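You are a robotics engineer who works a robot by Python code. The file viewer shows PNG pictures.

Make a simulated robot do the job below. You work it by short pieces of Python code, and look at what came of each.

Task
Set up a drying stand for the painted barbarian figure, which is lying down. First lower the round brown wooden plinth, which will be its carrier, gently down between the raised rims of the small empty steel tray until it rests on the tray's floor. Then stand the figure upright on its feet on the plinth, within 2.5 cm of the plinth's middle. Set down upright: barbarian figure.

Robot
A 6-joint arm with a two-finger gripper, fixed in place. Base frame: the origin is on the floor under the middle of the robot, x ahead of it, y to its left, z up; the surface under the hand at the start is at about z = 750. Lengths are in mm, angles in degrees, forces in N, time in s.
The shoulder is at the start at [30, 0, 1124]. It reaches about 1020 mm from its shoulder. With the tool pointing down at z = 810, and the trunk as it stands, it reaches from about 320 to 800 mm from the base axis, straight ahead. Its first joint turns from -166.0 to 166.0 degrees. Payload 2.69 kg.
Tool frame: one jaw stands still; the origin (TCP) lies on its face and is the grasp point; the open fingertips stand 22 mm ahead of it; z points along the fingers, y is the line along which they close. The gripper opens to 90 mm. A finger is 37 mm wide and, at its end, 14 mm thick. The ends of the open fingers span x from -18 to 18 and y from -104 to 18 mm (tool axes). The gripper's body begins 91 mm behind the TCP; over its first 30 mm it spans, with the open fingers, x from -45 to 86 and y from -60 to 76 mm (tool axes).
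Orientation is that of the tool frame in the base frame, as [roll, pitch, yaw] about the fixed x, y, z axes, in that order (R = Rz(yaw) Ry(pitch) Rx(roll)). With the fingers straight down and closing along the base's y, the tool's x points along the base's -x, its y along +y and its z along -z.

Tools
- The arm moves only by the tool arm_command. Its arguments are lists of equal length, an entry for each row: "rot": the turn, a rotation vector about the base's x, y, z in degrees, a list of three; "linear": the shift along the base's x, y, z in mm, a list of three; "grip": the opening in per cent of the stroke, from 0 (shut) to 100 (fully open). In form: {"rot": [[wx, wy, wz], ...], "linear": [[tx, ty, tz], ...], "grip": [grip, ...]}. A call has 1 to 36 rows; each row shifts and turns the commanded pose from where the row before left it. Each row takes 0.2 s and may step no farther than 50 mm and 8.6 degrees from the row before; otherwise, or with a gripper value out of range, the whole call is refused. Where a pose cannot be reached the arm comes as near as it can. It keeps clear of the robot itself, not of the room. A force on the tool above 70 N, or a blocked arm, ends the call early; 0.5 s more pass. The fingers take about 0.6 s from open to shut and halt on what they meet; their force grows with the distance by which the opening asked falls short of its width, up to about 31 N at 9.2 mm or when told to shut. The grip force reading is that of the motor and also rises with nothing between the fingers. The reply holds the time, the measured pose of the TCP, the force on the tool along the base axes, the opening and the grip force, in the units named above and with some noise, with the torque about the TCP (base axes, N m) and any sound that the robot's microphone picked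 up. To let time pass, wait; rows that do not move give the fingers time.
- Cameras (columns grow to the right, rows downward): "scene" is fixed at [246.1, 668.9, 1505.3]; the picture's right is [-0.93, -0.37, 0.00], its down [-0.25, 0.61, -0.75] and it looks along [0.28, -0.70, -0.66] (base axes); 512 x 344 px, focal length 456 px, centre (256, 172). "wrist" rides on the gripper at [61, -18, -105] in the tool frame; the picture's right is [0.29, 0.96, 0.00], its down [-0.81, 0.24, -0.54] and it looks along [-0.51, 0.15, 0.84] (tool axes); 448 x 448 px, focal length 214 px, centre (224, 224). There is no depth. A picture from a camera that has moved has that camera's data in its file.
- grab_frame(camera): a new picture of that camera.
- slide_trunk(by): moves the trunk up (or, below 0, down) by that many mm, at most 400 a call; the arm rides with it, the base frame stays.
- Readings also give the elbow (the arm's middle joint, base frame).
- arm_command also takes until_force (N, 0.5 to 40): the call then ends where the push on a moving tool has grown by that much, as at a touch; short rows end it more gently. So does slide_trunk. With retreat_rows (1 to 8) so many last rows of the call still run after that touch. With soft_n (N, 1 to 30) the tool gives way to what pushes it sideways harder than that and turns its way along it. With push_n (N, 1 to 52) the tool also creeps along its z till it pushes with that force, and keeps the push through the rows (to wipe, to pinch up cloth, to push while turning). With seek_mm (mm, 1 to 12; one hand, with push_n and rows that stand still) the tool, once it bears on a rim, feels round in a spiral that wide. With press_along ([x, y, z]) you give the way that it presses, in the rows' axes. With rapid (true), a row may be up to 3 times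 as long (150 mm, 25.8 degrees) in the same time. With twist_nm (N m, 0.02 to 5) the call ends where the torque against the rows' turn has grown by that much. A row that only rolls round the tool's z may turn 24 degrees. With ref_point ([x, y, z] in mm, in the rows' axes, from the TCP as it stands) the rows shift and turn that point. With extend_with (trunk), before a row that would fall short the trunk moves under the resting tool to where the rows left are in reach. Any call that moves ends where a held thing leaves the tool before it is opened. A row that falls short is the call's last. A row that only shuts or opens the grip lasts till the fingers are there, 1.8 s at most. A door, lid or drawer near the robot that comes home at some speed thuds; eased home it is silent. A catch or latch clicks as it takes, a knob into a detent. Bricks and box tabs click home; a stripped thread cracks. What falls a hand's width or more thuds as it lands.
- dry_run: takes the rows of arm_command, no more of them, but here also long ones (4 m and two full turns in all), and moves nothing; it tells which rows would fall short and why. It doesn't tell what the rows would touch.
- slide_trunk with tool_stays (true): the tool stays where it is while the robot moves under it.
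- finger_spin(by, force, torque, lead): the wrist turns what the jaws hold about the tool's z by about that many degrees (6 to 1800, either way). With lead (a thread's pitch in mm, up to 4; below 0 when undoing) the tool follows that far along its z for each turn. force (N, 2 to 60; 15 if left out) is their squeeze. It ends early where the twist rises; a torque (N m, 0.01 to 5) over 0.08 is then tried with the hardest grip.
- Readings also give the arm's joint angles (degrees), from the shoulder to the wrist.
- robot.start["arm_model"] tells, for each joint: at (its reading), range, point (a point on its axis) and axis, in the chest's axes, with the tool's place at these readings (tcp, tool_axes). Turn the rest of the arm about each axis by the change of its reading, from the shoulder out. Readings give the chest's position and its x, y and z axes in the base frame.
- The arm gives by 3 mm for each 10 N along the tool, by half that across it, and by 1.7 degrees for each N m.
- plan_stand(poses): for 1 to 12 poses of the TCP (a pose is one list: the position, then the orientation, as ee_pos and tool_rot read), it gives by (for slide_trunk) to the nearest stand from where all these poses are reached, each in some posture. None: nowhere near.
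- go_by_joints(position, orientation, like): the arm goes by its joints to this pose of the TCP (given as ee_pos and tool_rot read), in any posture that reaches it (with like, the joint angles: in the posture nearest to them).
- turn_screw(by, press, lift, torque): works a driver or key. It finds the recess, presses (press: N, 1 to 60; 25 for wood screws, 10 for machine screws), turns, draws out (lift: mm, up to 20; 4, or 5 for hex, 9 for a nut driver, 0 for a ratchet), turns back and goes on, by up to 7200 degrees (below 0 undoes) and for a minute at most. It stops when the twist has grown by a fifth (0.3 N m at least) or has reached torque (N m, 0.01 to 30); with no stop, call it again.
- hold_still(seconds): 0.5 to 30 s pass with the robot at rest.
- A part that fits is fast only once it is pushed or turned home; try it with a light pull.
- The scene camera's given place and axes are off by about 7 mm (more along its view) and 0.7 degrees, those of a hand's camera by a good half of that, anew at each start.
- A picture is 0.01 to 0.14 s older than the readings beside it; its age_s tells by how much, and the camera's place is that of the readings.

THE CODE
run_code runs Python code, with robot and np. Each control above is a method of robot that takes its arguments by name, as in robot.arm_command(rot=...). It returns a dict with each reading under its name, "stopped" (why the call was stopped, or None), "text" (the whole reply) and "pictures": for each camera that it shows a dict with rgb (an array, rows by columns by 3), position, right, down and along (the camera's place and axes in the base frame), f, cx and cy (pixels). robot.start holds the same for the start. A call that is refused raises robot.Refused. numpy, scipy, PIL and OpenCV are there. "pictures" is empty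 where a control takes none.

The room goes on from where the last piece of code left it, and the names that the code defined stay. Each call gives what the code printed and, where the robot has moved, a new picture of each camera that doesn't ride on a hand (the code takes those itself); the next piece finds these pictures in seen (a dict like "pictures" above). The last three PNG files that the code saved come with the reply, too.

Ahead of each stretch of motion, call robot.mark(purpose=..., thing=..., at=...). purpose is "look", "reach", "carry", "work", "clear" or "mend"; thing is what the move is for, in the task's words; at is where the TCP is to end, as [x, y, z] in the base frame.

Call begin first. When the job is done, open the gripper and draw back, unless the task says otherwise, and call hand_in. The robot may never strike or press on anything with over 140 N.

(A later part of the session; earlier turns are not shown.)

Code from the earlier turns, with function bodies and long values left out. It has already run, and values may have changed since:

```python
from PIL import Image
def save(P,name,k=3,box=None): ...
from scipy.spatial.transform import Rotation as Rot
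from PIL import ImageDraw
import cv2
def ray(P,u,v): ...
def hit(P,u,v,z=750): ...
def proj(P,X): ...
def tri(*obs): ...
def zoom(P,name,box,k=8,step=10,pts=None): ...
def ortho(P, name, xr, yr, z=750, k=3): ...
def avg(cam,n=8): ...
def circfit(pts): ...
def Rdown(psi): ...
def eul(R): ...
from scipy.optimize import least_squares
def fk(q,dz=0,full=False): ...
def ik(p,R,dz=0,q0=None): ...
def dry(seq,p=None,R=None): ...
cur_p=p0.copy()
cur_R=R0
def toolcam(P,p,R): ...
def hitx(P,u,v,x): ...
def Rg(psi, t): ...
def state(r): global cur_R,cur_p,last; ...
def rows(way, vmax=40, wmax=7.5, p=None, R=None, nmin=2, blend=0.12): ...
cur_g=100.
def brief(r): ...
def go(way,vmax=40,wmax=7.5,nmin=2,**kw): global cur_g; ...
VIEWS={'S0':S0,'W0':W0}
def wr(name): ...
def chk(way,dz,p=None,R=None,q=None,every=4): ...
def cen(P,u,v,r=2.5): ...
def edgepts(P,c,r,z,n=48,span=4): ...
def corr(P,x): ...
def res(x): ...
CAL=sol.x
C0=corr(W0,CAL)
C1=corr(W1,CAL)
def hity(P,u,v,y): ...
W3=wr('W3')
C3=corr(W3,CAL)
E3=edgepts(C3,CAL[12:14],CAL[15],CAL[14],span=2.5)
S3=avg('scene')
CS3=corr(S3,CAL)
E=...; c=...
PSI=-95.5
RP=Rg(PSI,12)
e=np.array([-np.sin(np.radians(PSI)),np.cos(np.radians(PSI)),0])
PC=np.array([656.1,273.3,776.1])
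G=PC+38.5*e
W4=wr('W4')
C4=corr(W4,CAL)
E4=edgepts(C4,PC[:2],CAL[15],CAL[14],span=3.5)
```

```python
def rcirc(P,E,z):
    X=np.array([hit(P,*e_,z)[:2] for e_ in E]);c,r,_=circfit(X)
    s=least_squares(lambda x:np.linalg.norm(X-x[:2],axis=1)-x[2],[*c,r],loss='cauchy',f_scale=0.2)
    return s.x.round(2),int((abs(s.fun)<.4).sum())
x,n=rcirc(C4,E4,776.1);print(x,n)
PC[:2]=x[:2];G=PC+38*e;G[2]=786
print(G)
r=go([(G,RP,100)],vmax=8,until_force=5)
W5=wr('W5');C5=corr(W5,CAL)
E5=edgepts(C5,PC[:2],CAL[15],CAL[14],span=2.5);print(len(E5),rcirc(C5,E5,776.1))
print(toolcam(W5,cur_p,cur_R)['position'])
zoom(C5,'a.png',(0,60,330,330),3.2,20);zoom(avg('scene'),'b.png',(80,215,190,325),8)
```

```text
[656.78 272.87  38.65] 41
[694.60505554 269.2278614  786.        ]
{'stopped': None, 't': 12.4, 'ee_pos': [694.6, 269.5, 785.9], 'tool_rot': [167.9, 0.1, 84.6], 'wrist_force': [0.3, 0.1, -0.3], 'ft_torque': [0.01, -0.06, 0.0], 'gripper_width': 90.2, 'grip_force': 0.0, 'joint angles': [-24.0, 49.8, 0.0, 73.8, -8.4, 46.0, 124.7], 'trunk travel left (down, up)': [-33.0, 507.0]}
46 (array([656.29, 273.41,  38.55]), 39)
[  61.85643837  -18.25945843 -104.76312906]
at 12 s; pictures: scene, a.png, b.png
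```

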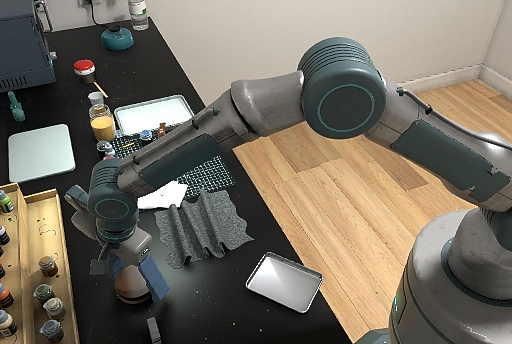

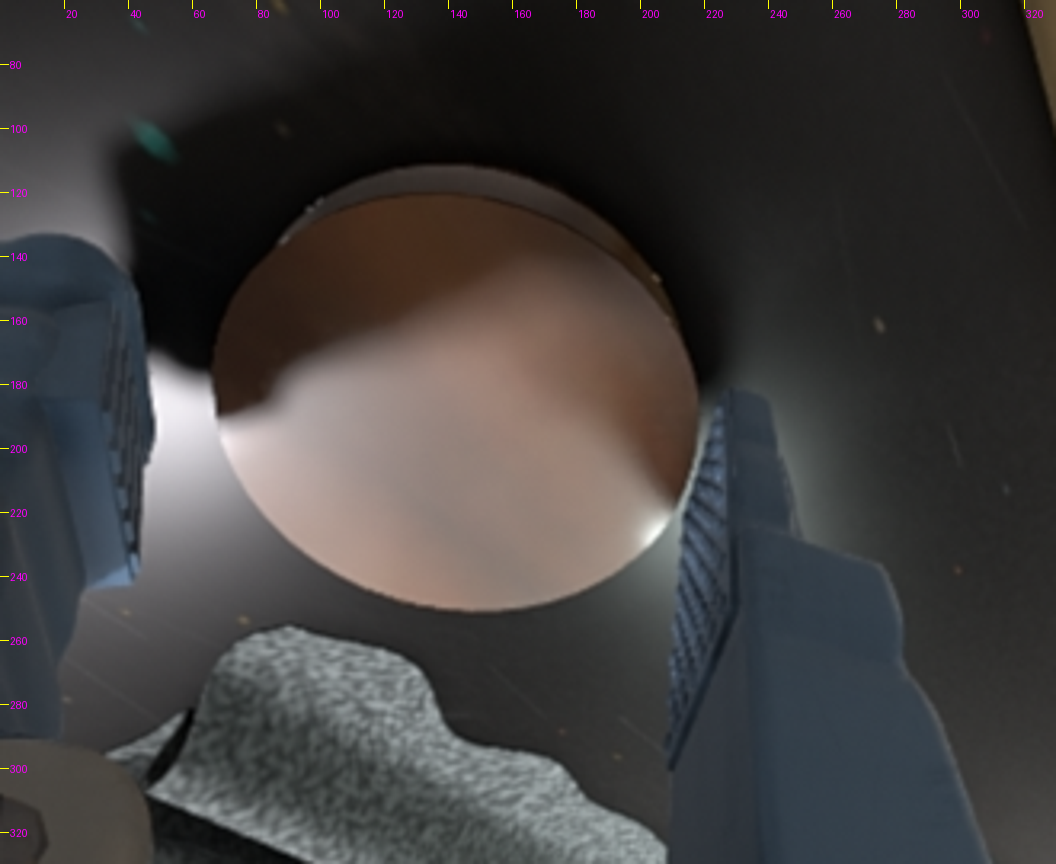

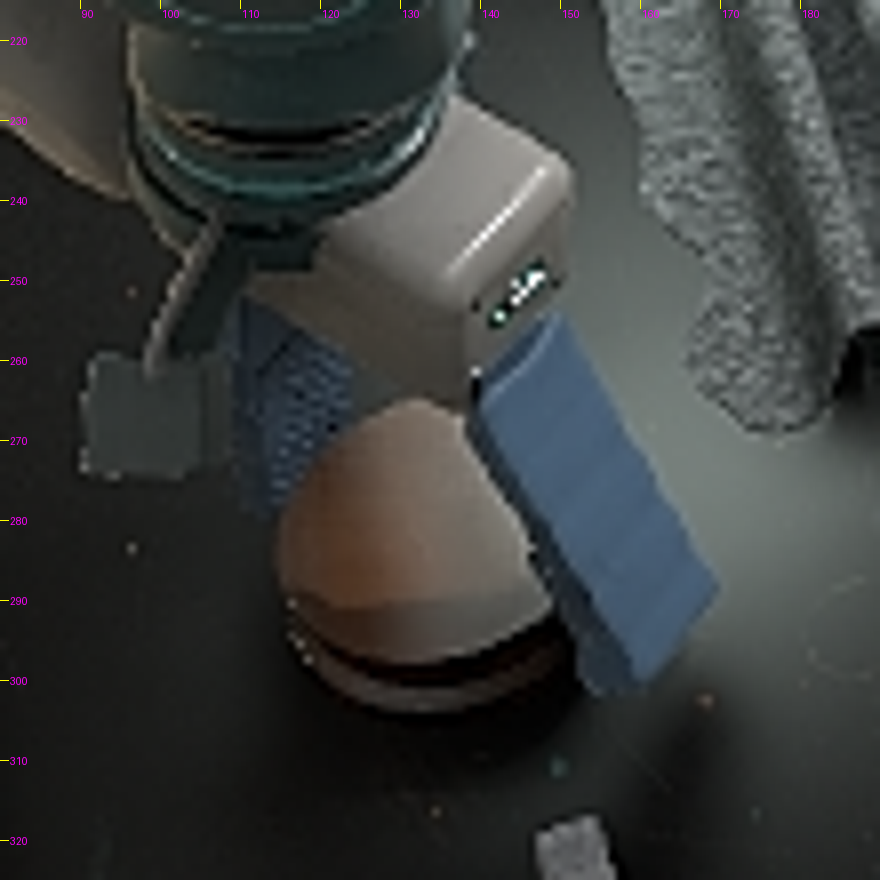

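```python
def grip(gs):
    global cur_g
    r=robot.arm_command(rot=[[0,0,0]]*len(gs),linear=[[0,0,0]]*len(gs),grip=list(gs));state(r);cur_g=gs[-1];brief(r);return r
grip([88,76])
W6=wr('W6');C6=corr(W6,CAL)
E6=edgepts(C6,PC[:2]+e[:2],CAL[15],CAL[14],span=2.5);print(len(E6),rcirc(C6,E6,776.1))
zoom(C6,'a.png',(0,60,330,330),3.2,20);zoom(avg('scene'),'b.png',(80,215,190,325),8)
```

```text
{'stopped': None, 't': 13.5, 'ee_pos': [694.7, 269.0, 786.4], 'tool_rot': [168.0, 0.2, 84.7], 'wrist_force': [-1.0, 0.4, 1.3], 'ft_torque': [-0.01, 0.14, 0.04], 'gripper_width': 76.5, 'grip_force': 27.7, 'joint angles': [-24.0, 49.8, 0.0, 73.7, -8.2, 46.1, 124.5], 'trunk travel left (down, up)': [-33.0, 507.0]}
42 (array([659.94, 272.02,  38.9 ]), 28)
at 14 s; pictures: scene, a.png, b.png
```

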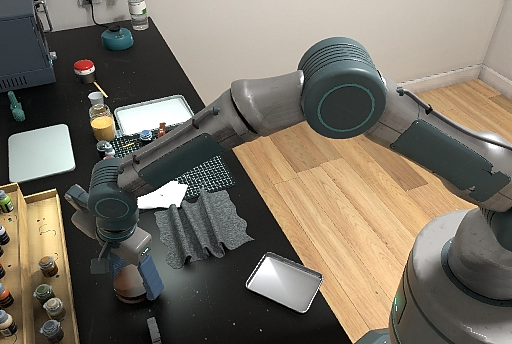

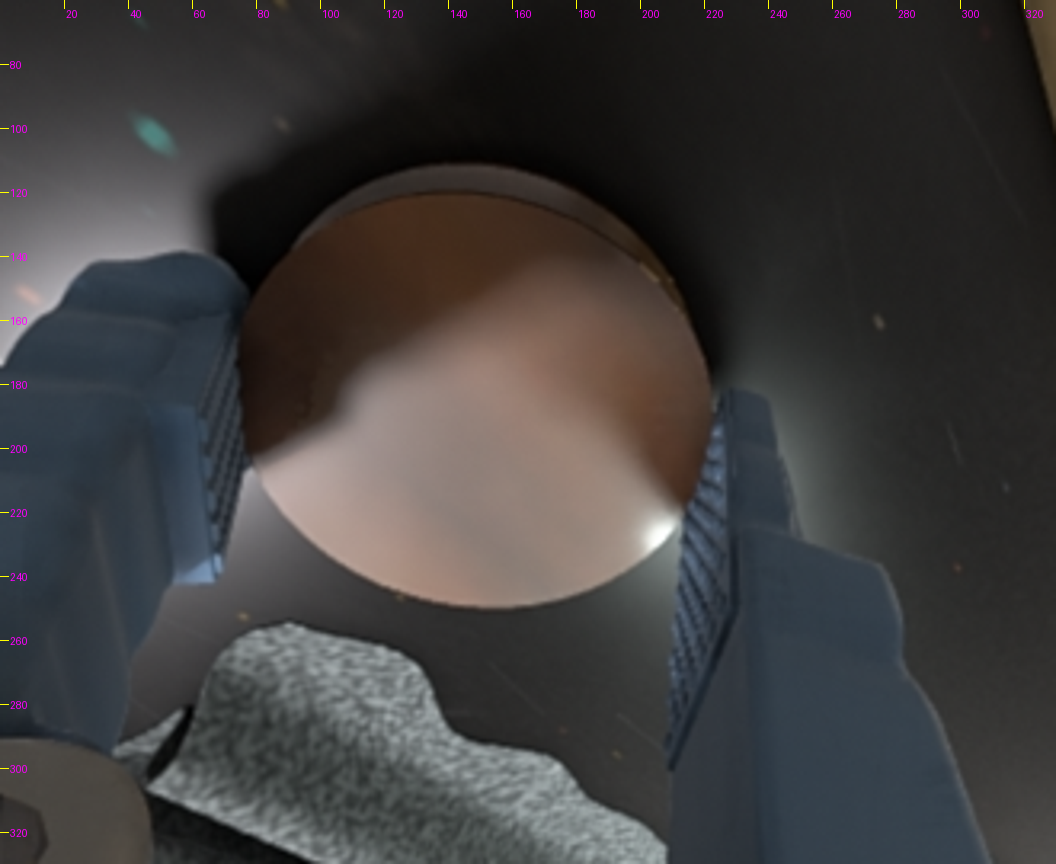

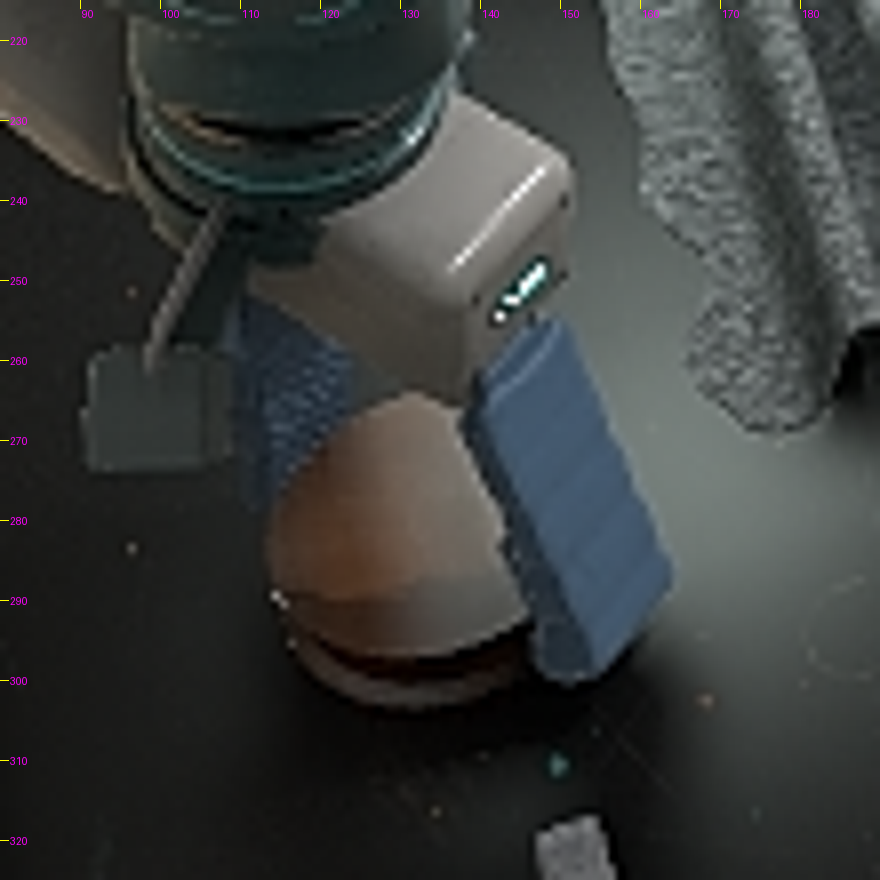

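```python
T=np.array([431.8,152.6,788])
robot.mark(purpose='carry',thing='round brown wooden plinth',at=T.tolist())
way=[([694.5,269,848],RP,76),([T[0]+5,T[1]+2,848],RP,76),([T[0],T[1],814],RP,76)]
a,out=rows(way,vmax=28);print(np.array([o[0] for o in out]).round())
t=robot.dry_run(**a)['text'];print(t)
if t.startswith('every'):
    go(way,vmax=28)
    W7=wr('W7');C7=corr(W7,CAL);S7=avg('scene')
    zoom(C7,'a.png',(0,0,448,448),2.5,20);zoom(S7,'b.png',(215,205,345,335),7)
```

```text
[[695. 269. 795.]
 [695. 269. 813.]
 [686. 265. 831.]
 [672. 259. 843.]
 [652. 250. 848.]
 [627. 239. 848.]
 [603. 228. 848.]
 [578. 217. 848.]
 [553. 206. 848.]
 [529. 195. 848.]
 [504. 184. 848.]
 [479. 173. 848.]
 [458. 164. 843.]
 [439. 156. 836.]
 [433. 153. 823.]
 [432. 153. 814.]]
every row is in reach
{'stopped': None, 't': 17.1, 'ee_pos': [432.8, 151.6, 813.8], 'tool_rot': [167.9, -0.2, 84.1], 'wrist_force': [1.6, 0.1, -1.1], 'ft_torque': [-0.01, -0.03, -0.01], 'gripper_width': 76.5, 'grip_force': 27.7, 'joint angles': [-23.9, 16.1, 0.0, 131.9, -15.6, 22.0, 133.7], 'trunk travel left (down, up)': [-33.0, 507.0]}
at 17 s; pictures: scene, a.png, b.png
```

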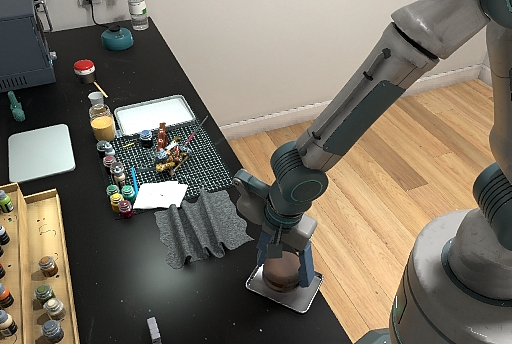

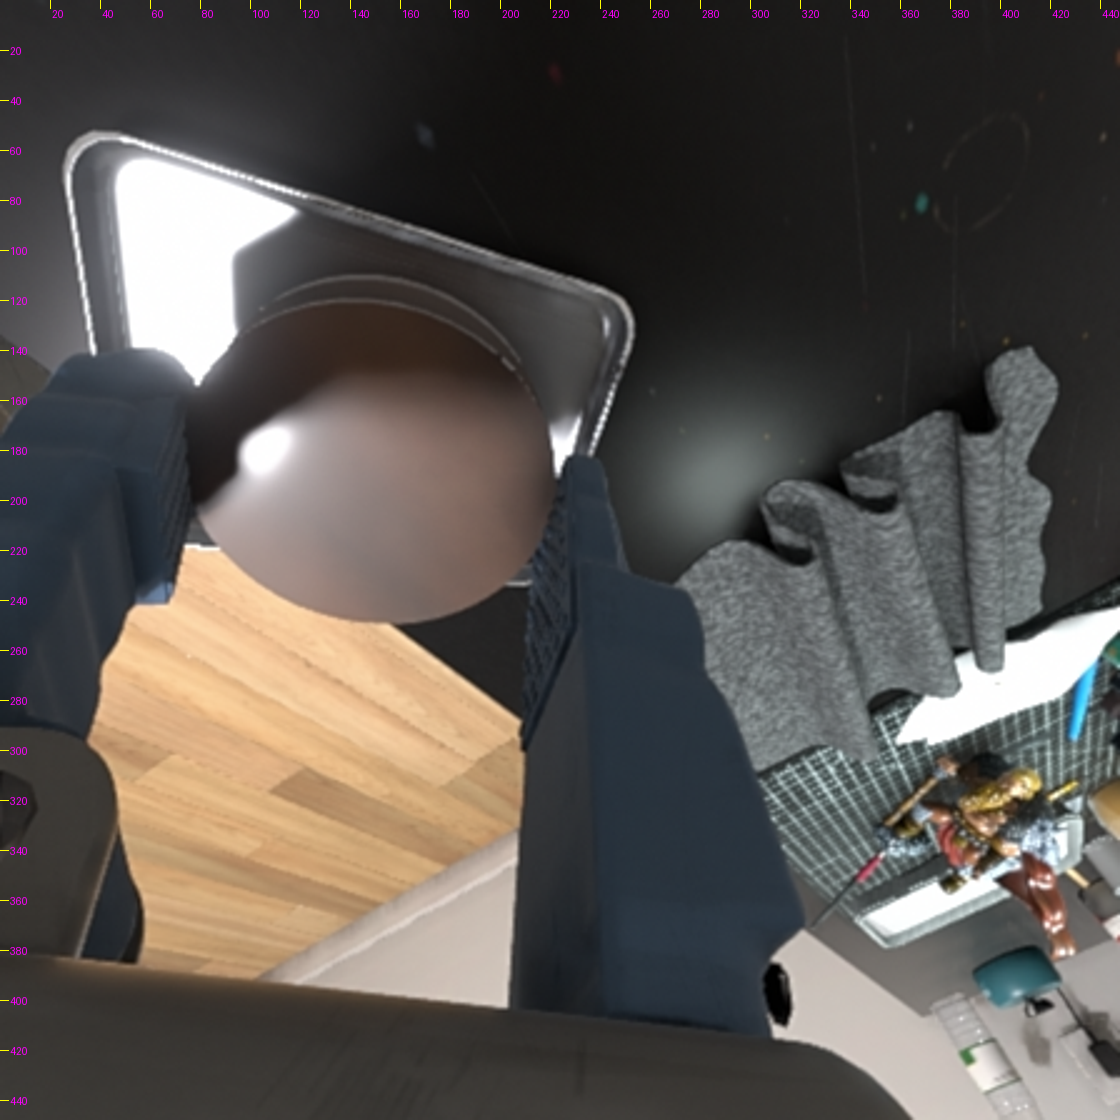

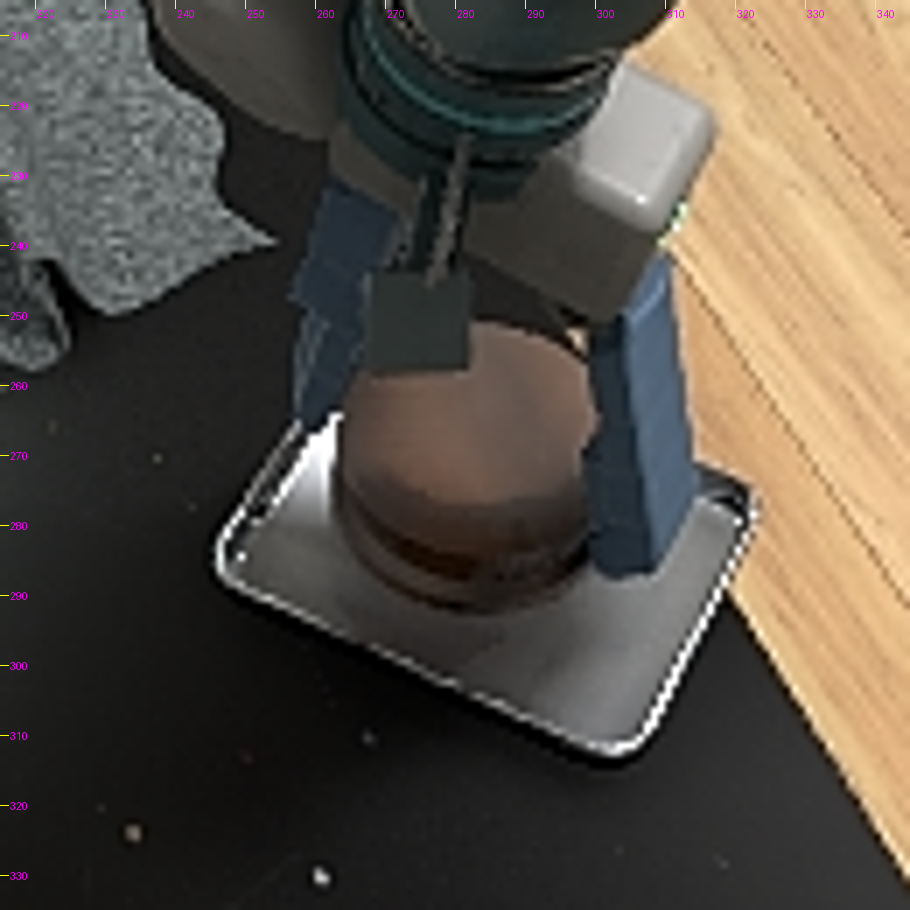

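```python
OFF=np.array([61.9,-17.7,-104.7])
def tcp_from_cam(P): return P['position']-P['R'].apply(OFF)
print(tcp_from_cam(W6),tcp_from_cam(W7))
zt=776.1+tcp_from_cam(W7)[2]-tcp_from_cam(W6)[2]
E7=edgepts(C7,(397.5,155.5),38.7,zt,span=3);x7,n=rcirc(C7,E7,zt);print(zt,x7,n)
nrm=np.array([-e[1],e[0],0]);TC=np.array([394,156,765])
for nm,(u,v) in dict(L1=(180,158),L2=(560,272),R1=(200,546),R2=(515,583),far=(612,405),near=(83,280)).items():
    X=hit(C7,u/2.5,v/2.5,764.5);print(nm,X.round(1),((X-TC)@e).round(1),((X-TC)@nrm).round(1))
X=np.r_[x7[:2],765];print('plinth',(X-TC)@e,(X-TC)@nrm)
fl=[(275,298),(320,281),(370,275),(420,284),(470,312),(510,358)]
for z in(zt-22,zt-19,zt-16): print([round(np.linalg.norm(hit(C7,u/2.5,v/2.5,z)[:2]-x7[:2]),1) for u,v in fl])
zoom(C7,'a.png',(335,290,448,400),9)
```

```text
[695.26494203 266.91186381 786.88465596] [430.81847466 152.43584638 812.12087344]
801.3362174824463 [396.33 157.17  38.46] 38
L1 [354.  209.8 764.5] -44.9 49.7
L2 [434.9 203.1 764.5] 36.2 50.8
R1 [343.3 115.5 764.5] -46.6 -45.1
R2 [437.9 105.8 764.5] 48.5 -45.8
far [456.9 171.9 764.5] 61.1 21.9
near [331.6 183.7 764.5] -64.8 21.6
plinth 2.20713361174685 1.387934155461707
[np.float64(40.0), np.float64(39.8), np.float64(40.0), np.float64(40.0), np.float64(39.4), np.float64(38.1)]
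[np.float64(40.1), np.float64(40.1), np.float64(40.4), np.float64(40.5), np.float64(39.7), np.float64(38.3)]
[np.float64(40.3), np.float64(40.4), np.float64(40.9), np.float64(40.9), np.float64(40.1), np.float64(38.5)]
at 17 s; pictures: a.png
```

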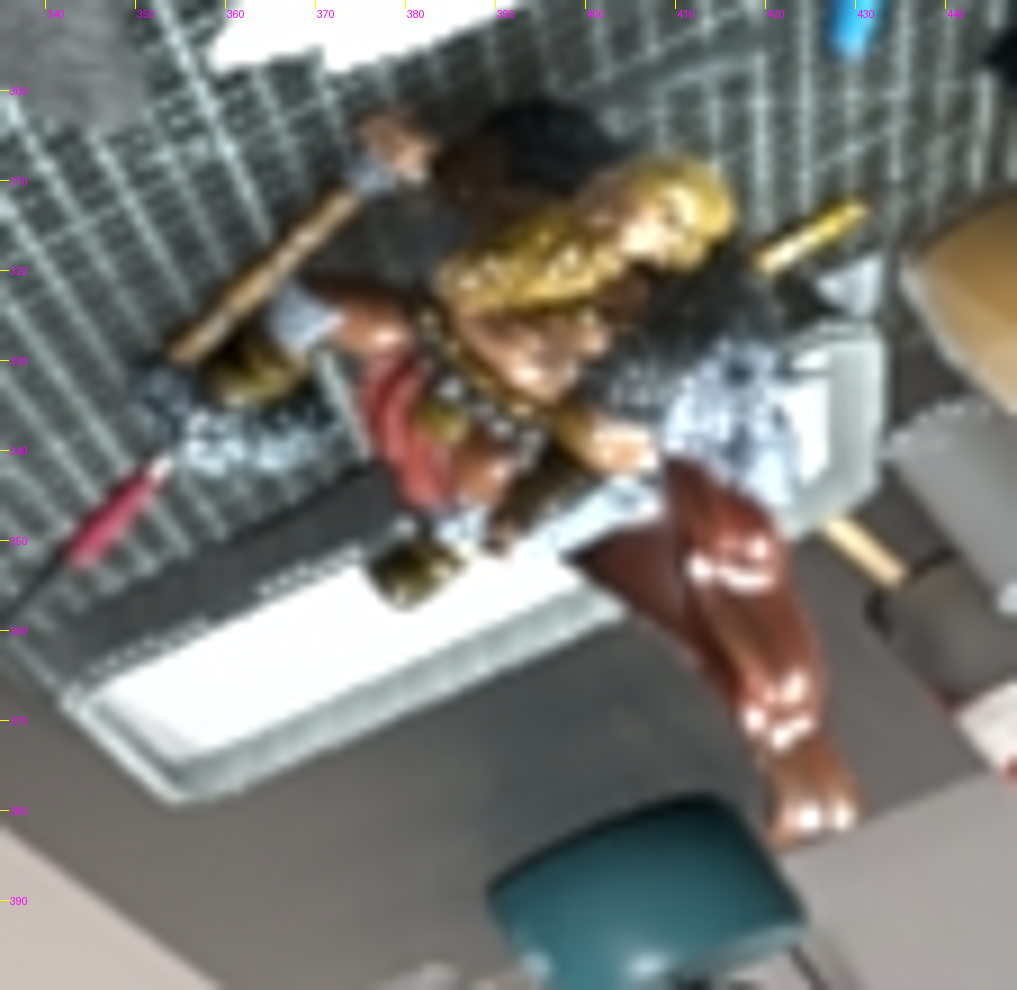

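```python
dz=[4,5,4,3,2.5,2,1.5,1.5,1.2,1.2,1.2,1.2,1.2,1.2]
lin=[[0,0.35 if i<2 else 0,-d] for i,d in enumerate(dz)]
r=robot.arm_command(rot=[[0,0,0]]*len(lin),linear=lin,grip=[76]*len(lin),until_force=3);state(r);brief(r)
W8=wr('W8');C8=corr(W8,CAL);S8=avg('scene');print(tcp_from_cam(W8))
zoom(C8,'a.png',(0,40,330,330),3.2,20);zoom(S8,'b.png',(215,205,345,335),7)
```

```text
{'stopped': "stopped in row 12: the force on the tool changed by as much as was asked; the commanded pose now lies on the row's line, as far along as the tool got", 't': 20.1, 'ee_pos': [430.5, 153.7, 787.9], 'tool_rot': [168.1, -0.2, 84.2], 'wrist_force': [-0.8, -0.3, 0.3], 'ft_torque': [0.01, 0.08, 0.01], 'gripper_width': 76.5, 'grip_force': 26.5, 'joint angles': [-24.2, 19.4, 0.0, 132.7, -18.7, 18.2, 137.2], 'trunk travel left (down, up)': [-33.0, 507.0]}
[429.68950506 155.22835202 786.88445394]
at 20 s; pictures: scene, a.png, b.png
```

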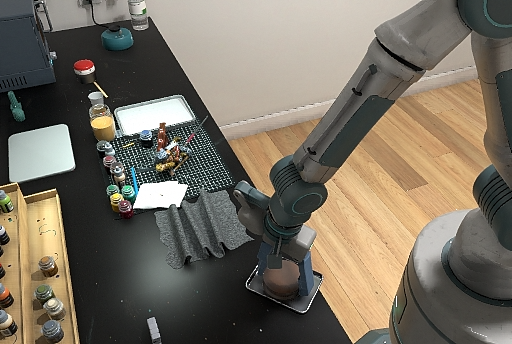

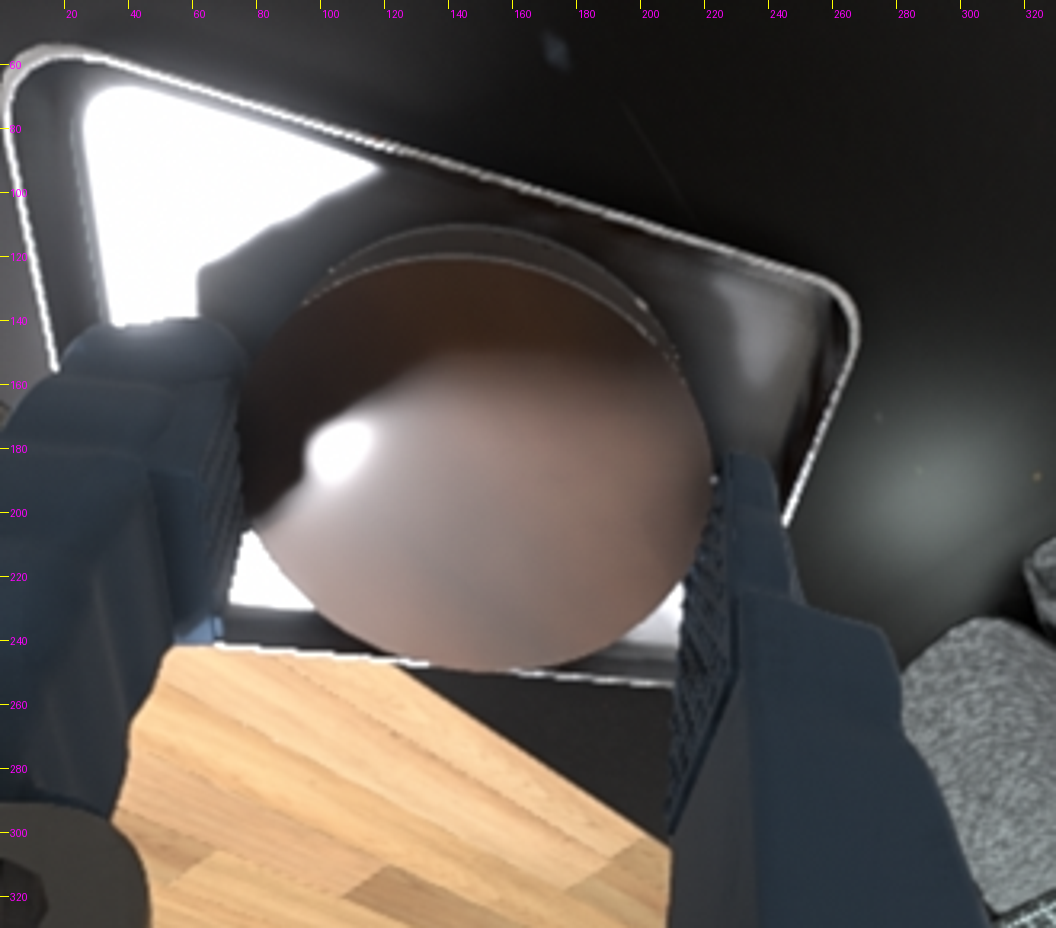

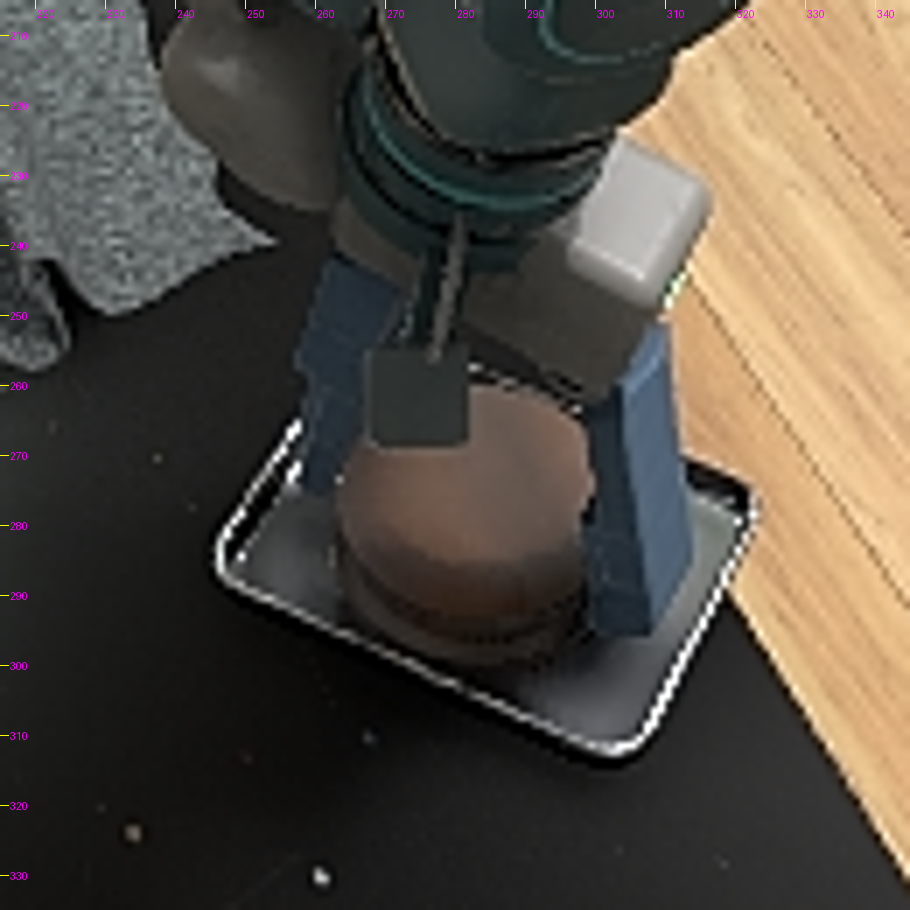

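```python
robot.mark(purpose='clear',thing='round brown wooden plinth',at=[433,153,850])
lin=[[0.5,0,0],[1,-.1,0],[1,-.1,0],[0,0,3],[0,0,10],[0,0,18],[0,0,20],[0,0,12]]
gs=[86,93,93,93,93,93,93,93]
r=robot.arm_command(rot=[[0,0,0]]*len(lin),linear=lin,grip=gs);state(r);brief(r);cur_g=93
W9=wr('W9');C9=corr(W9,CAL);S9=avg('scene',12);VIEWS['S9']=S9;CS9=corr(S9,CAL);print(tcp_from_cam(W9))
E9=edgepts(C9,(396,158),38.7,777,span=3);print(rcirc(C9,E9,777))
zoom(C9,'a.png',(0,0,448,448),2.5,20);zoom(S9,'b.png',(215,205,345,335),7);zoom(C9,'c.png',(325,270,435,380),9)
```

```text
{'stopped': None, 't': 22.2, 'ee_pos': [433.4, 152.9, 850.8], 'tool_rot': [167.7, -0.4, 84.3], 'wrist_force': [-0.2, 0.2, 0.1], 'ft_torque': [0.0, -0.02, -0.02], 'gripper_width': 83.7, 'grip_force': 0.1, 'joint angles': [-23.9, 11.6, 0.0, 130.1, -12.2, 27.9, 130.0], 'trunk travel left (down, up)': [-33.0, 507.0]}
[432.12277163 152.95913388 849.44422719]
(array([393.97, 158.58,  38.42]), 18)
at 22 s; pictures: scene, a.png, b.png, c.png
```

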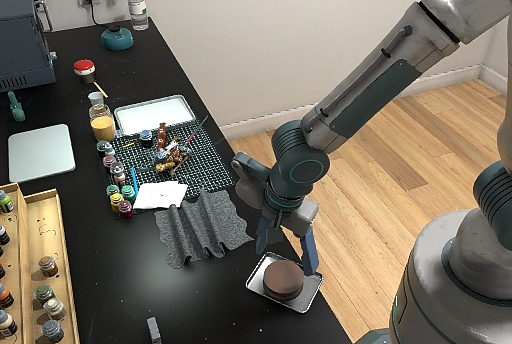

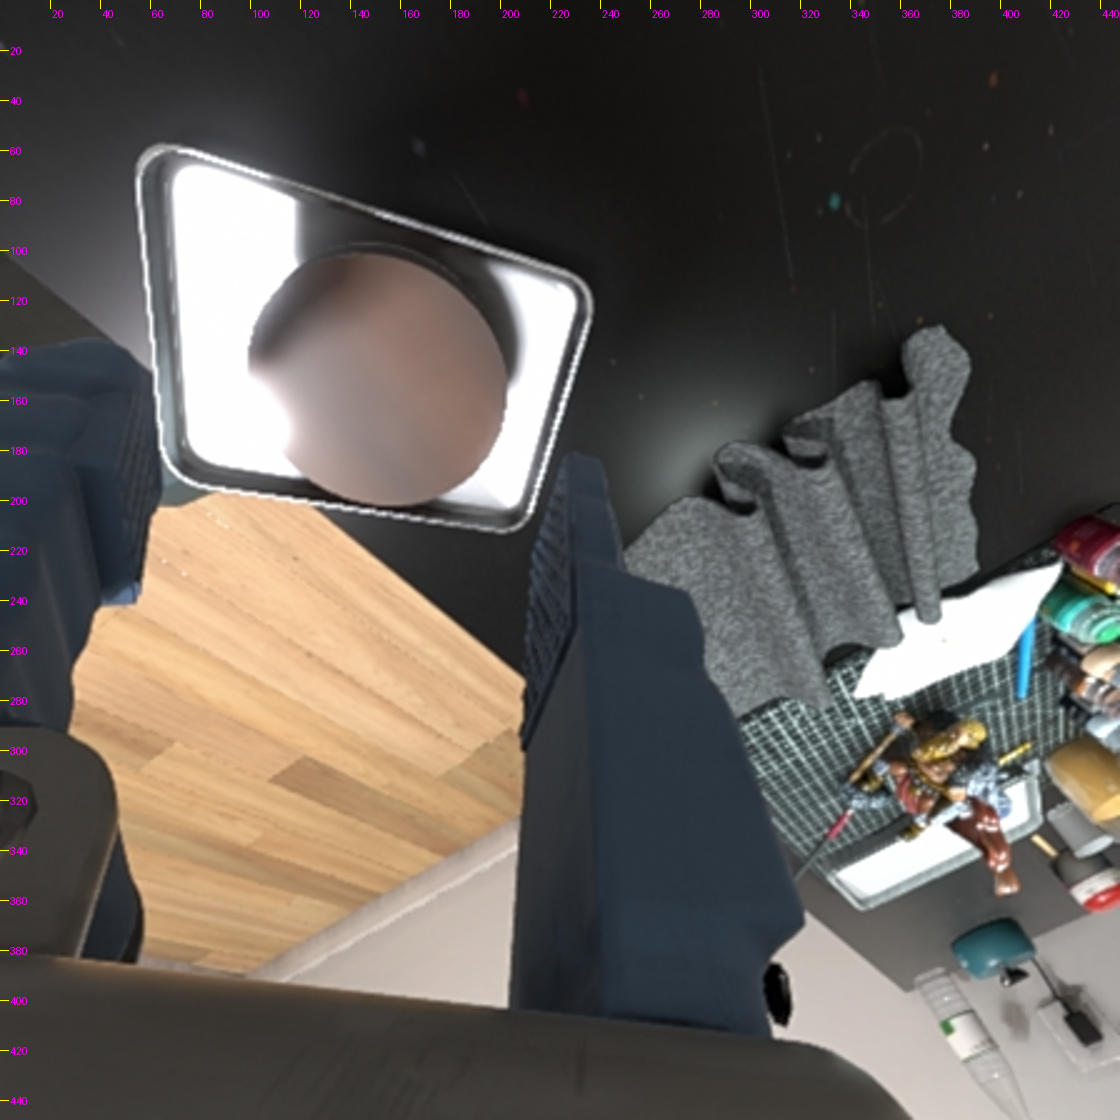

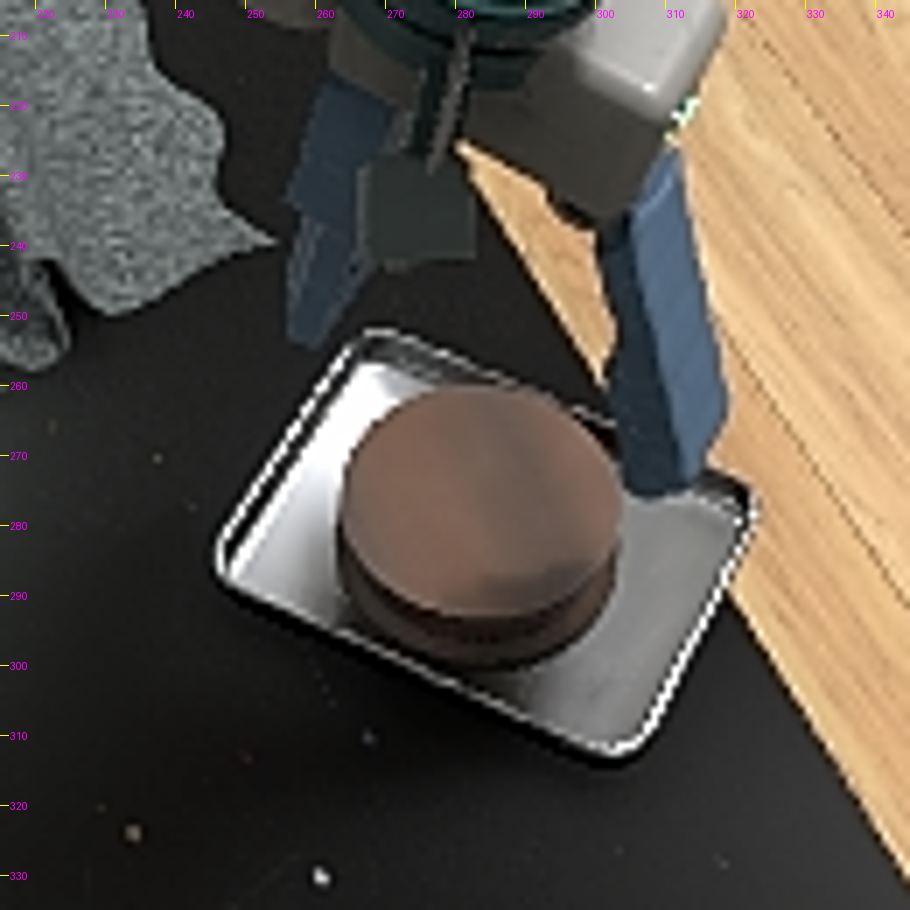

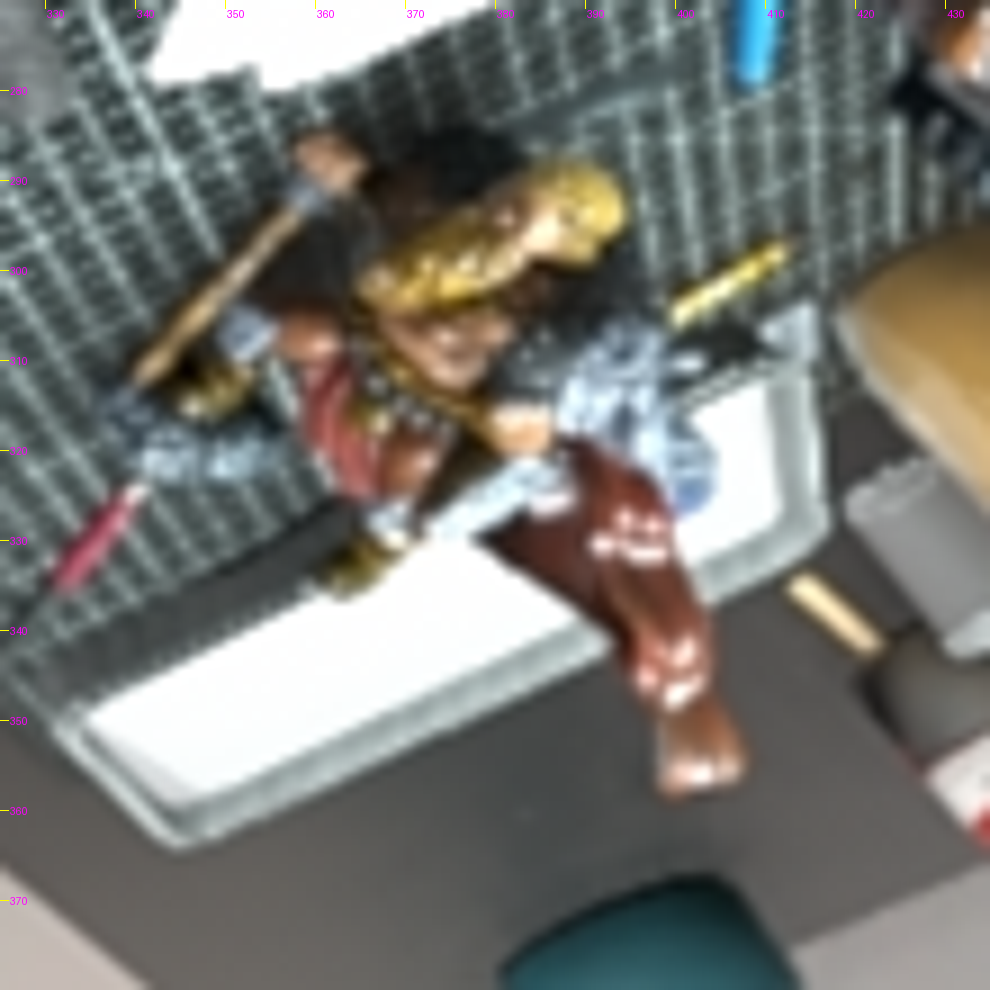

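```python
E=edgepts(CS9,(395,158),38.8,777,span=3);print(rcirc(CS9,E,777))
def virt(P,c,size=170,px=680,up=(0,0,1),gam=0.8):
    o=np.array(P['position'],float);al=np.array(c)-o;D=np.linalg.norm(al);al/=D
    ri=np.cross(al,up);ri/=np.linalg.norm(ri);dn=np.cross(al,ri);f=px*D/size
    vv,uu=np.mgrid[0:px,0:px]+.5
    X=o+al+ri*((uu-px/2)/f)[...,None]+dn*((vv-px/2)/f)[...,None];uv=proj(P,X)
    im=cv2.remap(np.asarray(P['rgb']).astype(np.float32),(uv[...,0]-.5).astype(np.float32),(uv[...,1]-.5).astype(np.float32),cv2.INTER_CUBIC)
    im=255*(np.clip(im,0,255)/255)**gam
    return dict(rgb=im,position=o,along=al,right=ri,down=dn,f=f,cx=px/2,cy=px/2)
def sheet(Vs,name,pts=None,lines=None,cols=2):
    px=Vs[0]['rgb'].shape[0];rows_=(len(Vs)+cols-1)//cols
    im=Image.new('RGB',(px*min(cols,len(Vs)),px*rows_))
    for i,V in enumerate(Vs):
        t=Image.fromarray(V['rgb'].astype(np.uint8));d=ImageDraw.Draw(t)
        for u in range(0,px,100): d.line([(u,0),(u,8)],fill=(255,255,0));d.text((u+2,8),str(u),fill=(255,0,255));d.line([(0,u),(8,u)],fill=(255,255,0));d.text((10,u-5),str(u),fill=(255,0,255))
        for X in (pts if pts is not None else []):
            x,y=proj(V,X);d.ellipse([x-2.5,y-2.5,x+2.5,y+2.5],fill=(0,255,0))
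        for L in (lines or []): d.line([tuple(proj(V,X)) for X in L],fill=(255,0,255))
        im.paste(t,((i%cols)*px,(i//cols)*px))
    im.save(name)
FC=np.array([790,-78,790.])
Vs=[virt(P,FC,up=(0,1,0)) for P in (CS9,C0,C1,C7)]
sheet(Vs,'a.png')
```

```text
(array([396.77, 157.79,  38.79]), 28)
at 22 s; pictures: a.png
```

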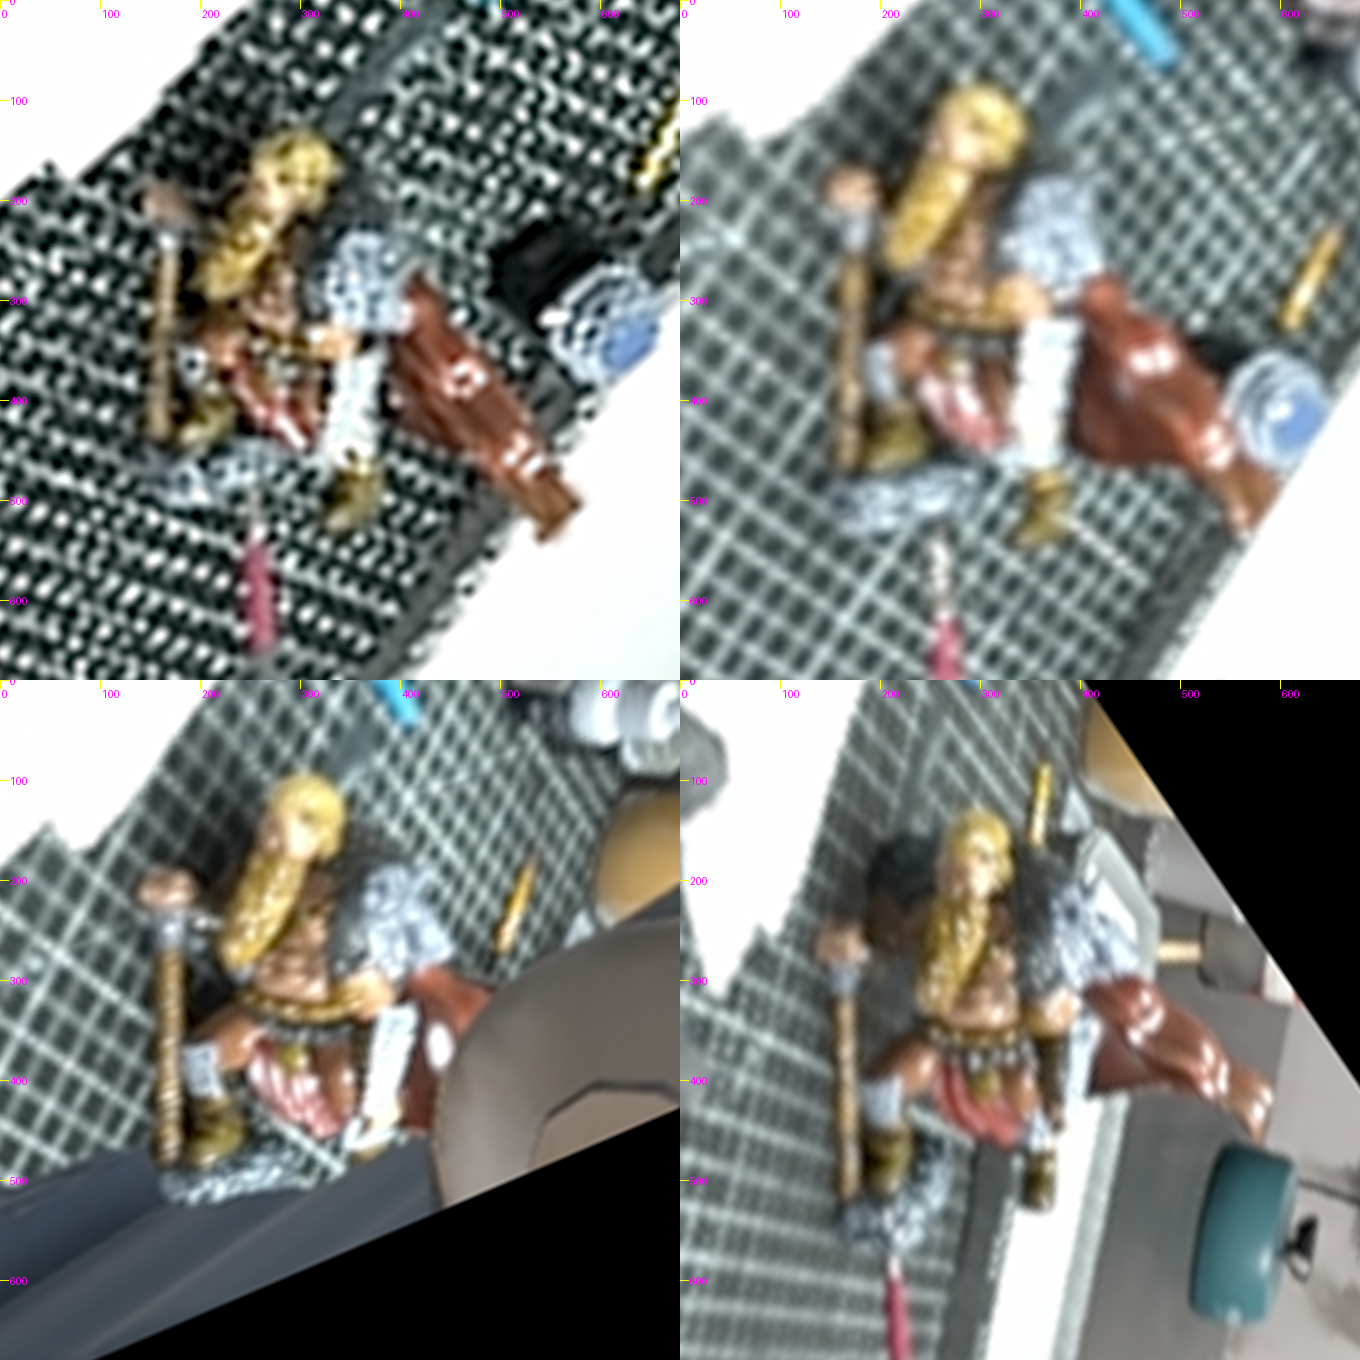

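```python
K={'head':{0:(295,168),1:(297,128),2:(303,138),3:(296,172)},
'rhand':{0:(167,203),1:(173,187),2:(166,207),3:(160,263)},
'hbot':{0:(160,437),1:(167,465),2:(170,478),3:(170,513)},
'ltoe':{0:(335,520),1:(345,538),3:(355,520)},
'lhand':{0:(335,342),1:(345,298),2:(368,313),3:(372,328)},
'beard':{0:(215,285),1:(220,258),2:(237,278),3:(253,322)},
'cape':{0:(540,540),1:(560,535),3:(578,458)},
'rboot':{0:(205,422),1:(212,443),2:(210,453),3:(203,478)},
'shoulder':{0:(362,275),1:(375,230),2:(402,235),3:(405,255)},
'buckle':{1:(275,368),2:(292,376),3:(303,402)},
'hammer':{0:(212,478),1:(222,500),3:(215,530)},
'caperoot':{0:(420,283),1:(422,280),2:(430,290),3:(450,300)}}
KP={}
for n,d in K.items():
    X,er=tri(*[(Vs[i],*uv) for i,uv in d.items()]);KP[n]=X;print(n,X,er)
h=KP['rhand']-KP['hbot'];print(h/np.linalg.norm(h))
for V in Vs: print(V['along'].round(2))
```

```text
head [782.2 -24.6 782.9] [0.4, 0.9, 1.6, 1.6]
rhand [763.  -42.5 756. ] [0.8, 1.6, 1.6, 2.2]
hbot [ 758.7 -115.9  756.4] [1.2, 1.1, 2.3, 2.1]
ltoe [ 784.3 -129.8  796.6] [0.9, 2.0, 1.1]
lhand [779.3 -62.9 803.6] [1.4, 2.1, 2.1, 2.3]
beard [761.4 -54.2 778.6] [1.1, 0.7, 1.9, 1.5]
cape [ 809.2 -115.3  848.9] [1.7, 1.2, 1.1]
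rboot [ 768.6 -111.   762.1] [1.7, 1.7, 1.9, 2.3]
shoulder [784.6 -43.8 808.9] [2.1, 0.7, 2.5, 1.8]
buckle [771.5 -82.4 787.4] [0.6, 1.6, 2.0]
hammer [ 768.3 -127.7  764.5] [2.0, 3.4, 2.0]
caperoot [796.7 -58.3 812.9] [7.9, 0.7, 2.4, 6.6]
[ 0.05848197  0.99827364 -0.00544018]
[ 0.46 -0.64 -0.61]
[ 0.59 -0.35 -0.73]
[ 0.73 -0.43 -0.54]
[ 0.77 -0.59 -0.24]
at 22 s; pictures: none, as the robot has not moved
```

```python
def Rx(a): return Rot.from_euler('x',a,degrees=True)
def Ry(a): return Rot.from_euler('y',a,degrees=True)
def Rz(a): return Rot.from_euler('z',a,degrees=True)
WTc=toolcam(C9,tcp_from_cam(W9),W9['R'])
def camat(p,R):
    Q=dict(WTc);Q['position']=np.array(p)+R.apply(WTc['position'])
    for k in('right','down','along'):Q[k]=R.apply(WTc[k])
    return Q
RG=Rx(-30)*Rg(90,6);print(RG.as_matrix().round(2))
A_=([700,-85,870],Rg(30,3));B_=([755,-65,885],Rg(90,3));C_=([755,-28,845],RG)
for nm,(p,R) in dict(A=A_,B=B_,C=C_,G=([757,-58,793],RG)).items():
    Q=camat(p,R);print(nm,Q['position'].round(),{k:proj(Q,KP[k]).round().tolist() for k in('head','hammer','ltoe','cape','rhand')})
q=chk([(*A_,93),(*B_,80),(*C_,80),([757,-58,793],RG,80)],-160,q=last['joint angles'],every=4)
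for phi in(0,20,-15):
    RF=Rz(phi)*Rx(90)*RG;pf=np.array([396,158,852])+RF.apply([0,24,0]);print(phi)
    chk([([750,-58,880],RG,0),(pf+[0,0,50],RF,0),(pf,RF,0)],-160,p=np.array([757,-58,793.]),R=RG,q=q,every=3)
```

```text
[[-0.   -0.99 -0.1 ]
 [-0.87  0.05 -0.5 ]
 [ 0.5   0.09 -0.86]]
A [ 657. -132.  973.] {'head': [202.0, 253.0], 'hammer': [137.0, 179.0], 'ltoe': [114.0, 202.0], 'cape': [88.0, 266.0], 'rhand': [203.0, 221.0]}
B [ 775. -126.  988.] {'head': [180.0, 193.0], 'hammer': [220.0, 84.0], 'ltoe': [201.0, 73.0], 'cape': [145.0, 84.0], 'rhand': [203.0, 173.0]}
C [780. -29. 964.] {'head': [170.0, 212.0], 'hammer': [208.0, 103.0], 'ltoe': [194.0, 73.0], 'cape': [147.0, 18.0], 'rhand': [194.0, 197.0]}
G [782. -59. 912.] {'head': [162.0, 265.0], 'hammer': [214.0, 112.0], 'ltoe': [196.0, 71.0], 'cape': [107.0, -37.0], 'rhand': [196.0, 235.0]}
0 [439. 148. 851.] [-22.8  12.3   0.  129.3 -11.1  27.8 125.4] 0.0
4 [496.  97. 855.] [-11.5  16.4   0.  121.9   1.2  30.9  76.8] 0.0
8 [558.  42. 860.] [ -2.5  23.5   0.  109.4   7.2  40.1  34.2] 0.0
12 [620. -13. 864.] [ 3.5 32.3  0.  93.1  6.8 52.   0.2] 0.0
16 [677. -60. 869.] [  6.7  42.    0.   74.7   4.1  64.2 -29.9] 0.0
20 [718. -76. 875.] [  6.9  49.8   0.   59.    1.7  73.7 -58.2] 0.0
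24 [743. -65. 877.] [  4.2  55.4   0.   48.   -3.   80.1 -80. ] 0.0
28 [755. -48. 852.] [ -1.8  60.5   0.   43.5 -17.6  82.1 -83.6] 0.0
32 [757. -58. 793.] [ -4.6  66.8   0.   43.  -29.6  81.  -76.3] 0.0
0
0 [756. -58. 806.] [ -4.6  65.8   0.   43.2 -29.5  81.7 -76.7] 0.0
3 [721. -41. 873.] [ -4.1  53.7   0.   54.9 -22.7  80.4 -79.1] 0.0
6 [636.   6. 887.] [ -1.7  38.    0.   79.4  -3.   68.8 -87. ] 0.0
9 [545.  58. 893.] [   2.    26.6    0.   100.2   21.    61.8 -104.3] 0.0
12 [454. 109. 898.] [   5.7   19.7    0.   118.9   45.3   62.8 -127.1] 0.0
15 [377. 153. 886.] [   7.6   20.7    0.   134.2   63.5   68.1 -150.1] 0.0
17 [372. 156. 853.] [   7.7   25.7    0.   135.4   66.3   66.4 -156.5] 0.0
20
0 [756. -58. 806.] [ -4.6  65.8   0.   43.2 -29.5  81.8 -76.7] 0.0
3 [721. -42. 873.] [ -4.1  54.1   0.   54.2 -22.7  81.2 -80.9] 0.0
6 [637.   4. 887.] [ -1.8  39.9   0.   76.1  -3.7  73.3 -92.5] 0.0
9 [546.  54. 893.] [   1.4   30.5    0.    94.    17.    70.5 -110.5] 0.0
12 [456. 103. 898.] [   4.1   25.4    0.   109.7   35.5   73.7 -130.5] 0.0
15 [379. 145. 886.] [   4.8   26.6    0.   122.5   48.3   77.9 -149.7] 0.0
17 [374. 148. 853.] [   4.8   30.9    0.   123.6   49.7   75.4 -154.3] 0.0
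-15
0 [756. -58. 806.] [ -4.6  65.8   0.   43.2 -29.5  81.8 -76.7] 0.0
3 [721. -41. 873.] [ -4.1  53.3   0.   55.7 -22.6  79.6 -77.7] 0.0
6 [636.   8. 887.] [ -1.8  36.5   0.   81.8  -2.8  65.4 -82.5] 0.0
9 [545.  61. 893.] [  1.8  23.8   0.  104.7  23.3  54.9 -99.2] 0.0
12 [455. 114. 898.] [   5.6   15.4    0.   125.6   53.5   54.  -125.1] 0.0
15 [377. 159. 886.] [   7.7   16.1    0.   142.9   78.1   61.2 -152.4] 0.0
17 [372. 162. 853.] [   7.8   22.     0.   144.2   82.6   61.  -160.8] 0.0
at 22 s; pictures: none, as the robot has not moved
```

```python
robot.mark(purpose='reach',thing='barbarian figure',at=[757,-58,793])
way=[([705,-82,885],Rg(30,3),85)]
a,out=rows(way);t=robot.dry_run(**a)['text'];print(t)
if t.startswith('every'):
    go(way)
    WA=wr('WA');CA=corr(WA,CAL)
    zoom(CA,'a.png',(0,0,448,448),2.5,20)
    VA=virt(CA,FC,160,1100,up=(0,1,0));sheet([VA],'b.png')
```

```text
every row is in reach
{'stopped': None, 't': 27.3, 'ee_pos': [705.8, -81.9, 883.5], 'tool_rot': [176.7, 0.2, -149.7], 'wrist_force': [0.1, -0.1, -0.4], 'ft_torque': [0.01, 0.03, 0.05], 'gripper_width': 77.6, 'grip_force': 0.0, 'joint angles': [7.9, 45.9, 0.0, 64.4, 2.7, 71.3, -39.0], 'trunk travel left (down, up)': [-33.0, 507.0]}
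at 27 s; pictures: scene, a.png, b.png
```

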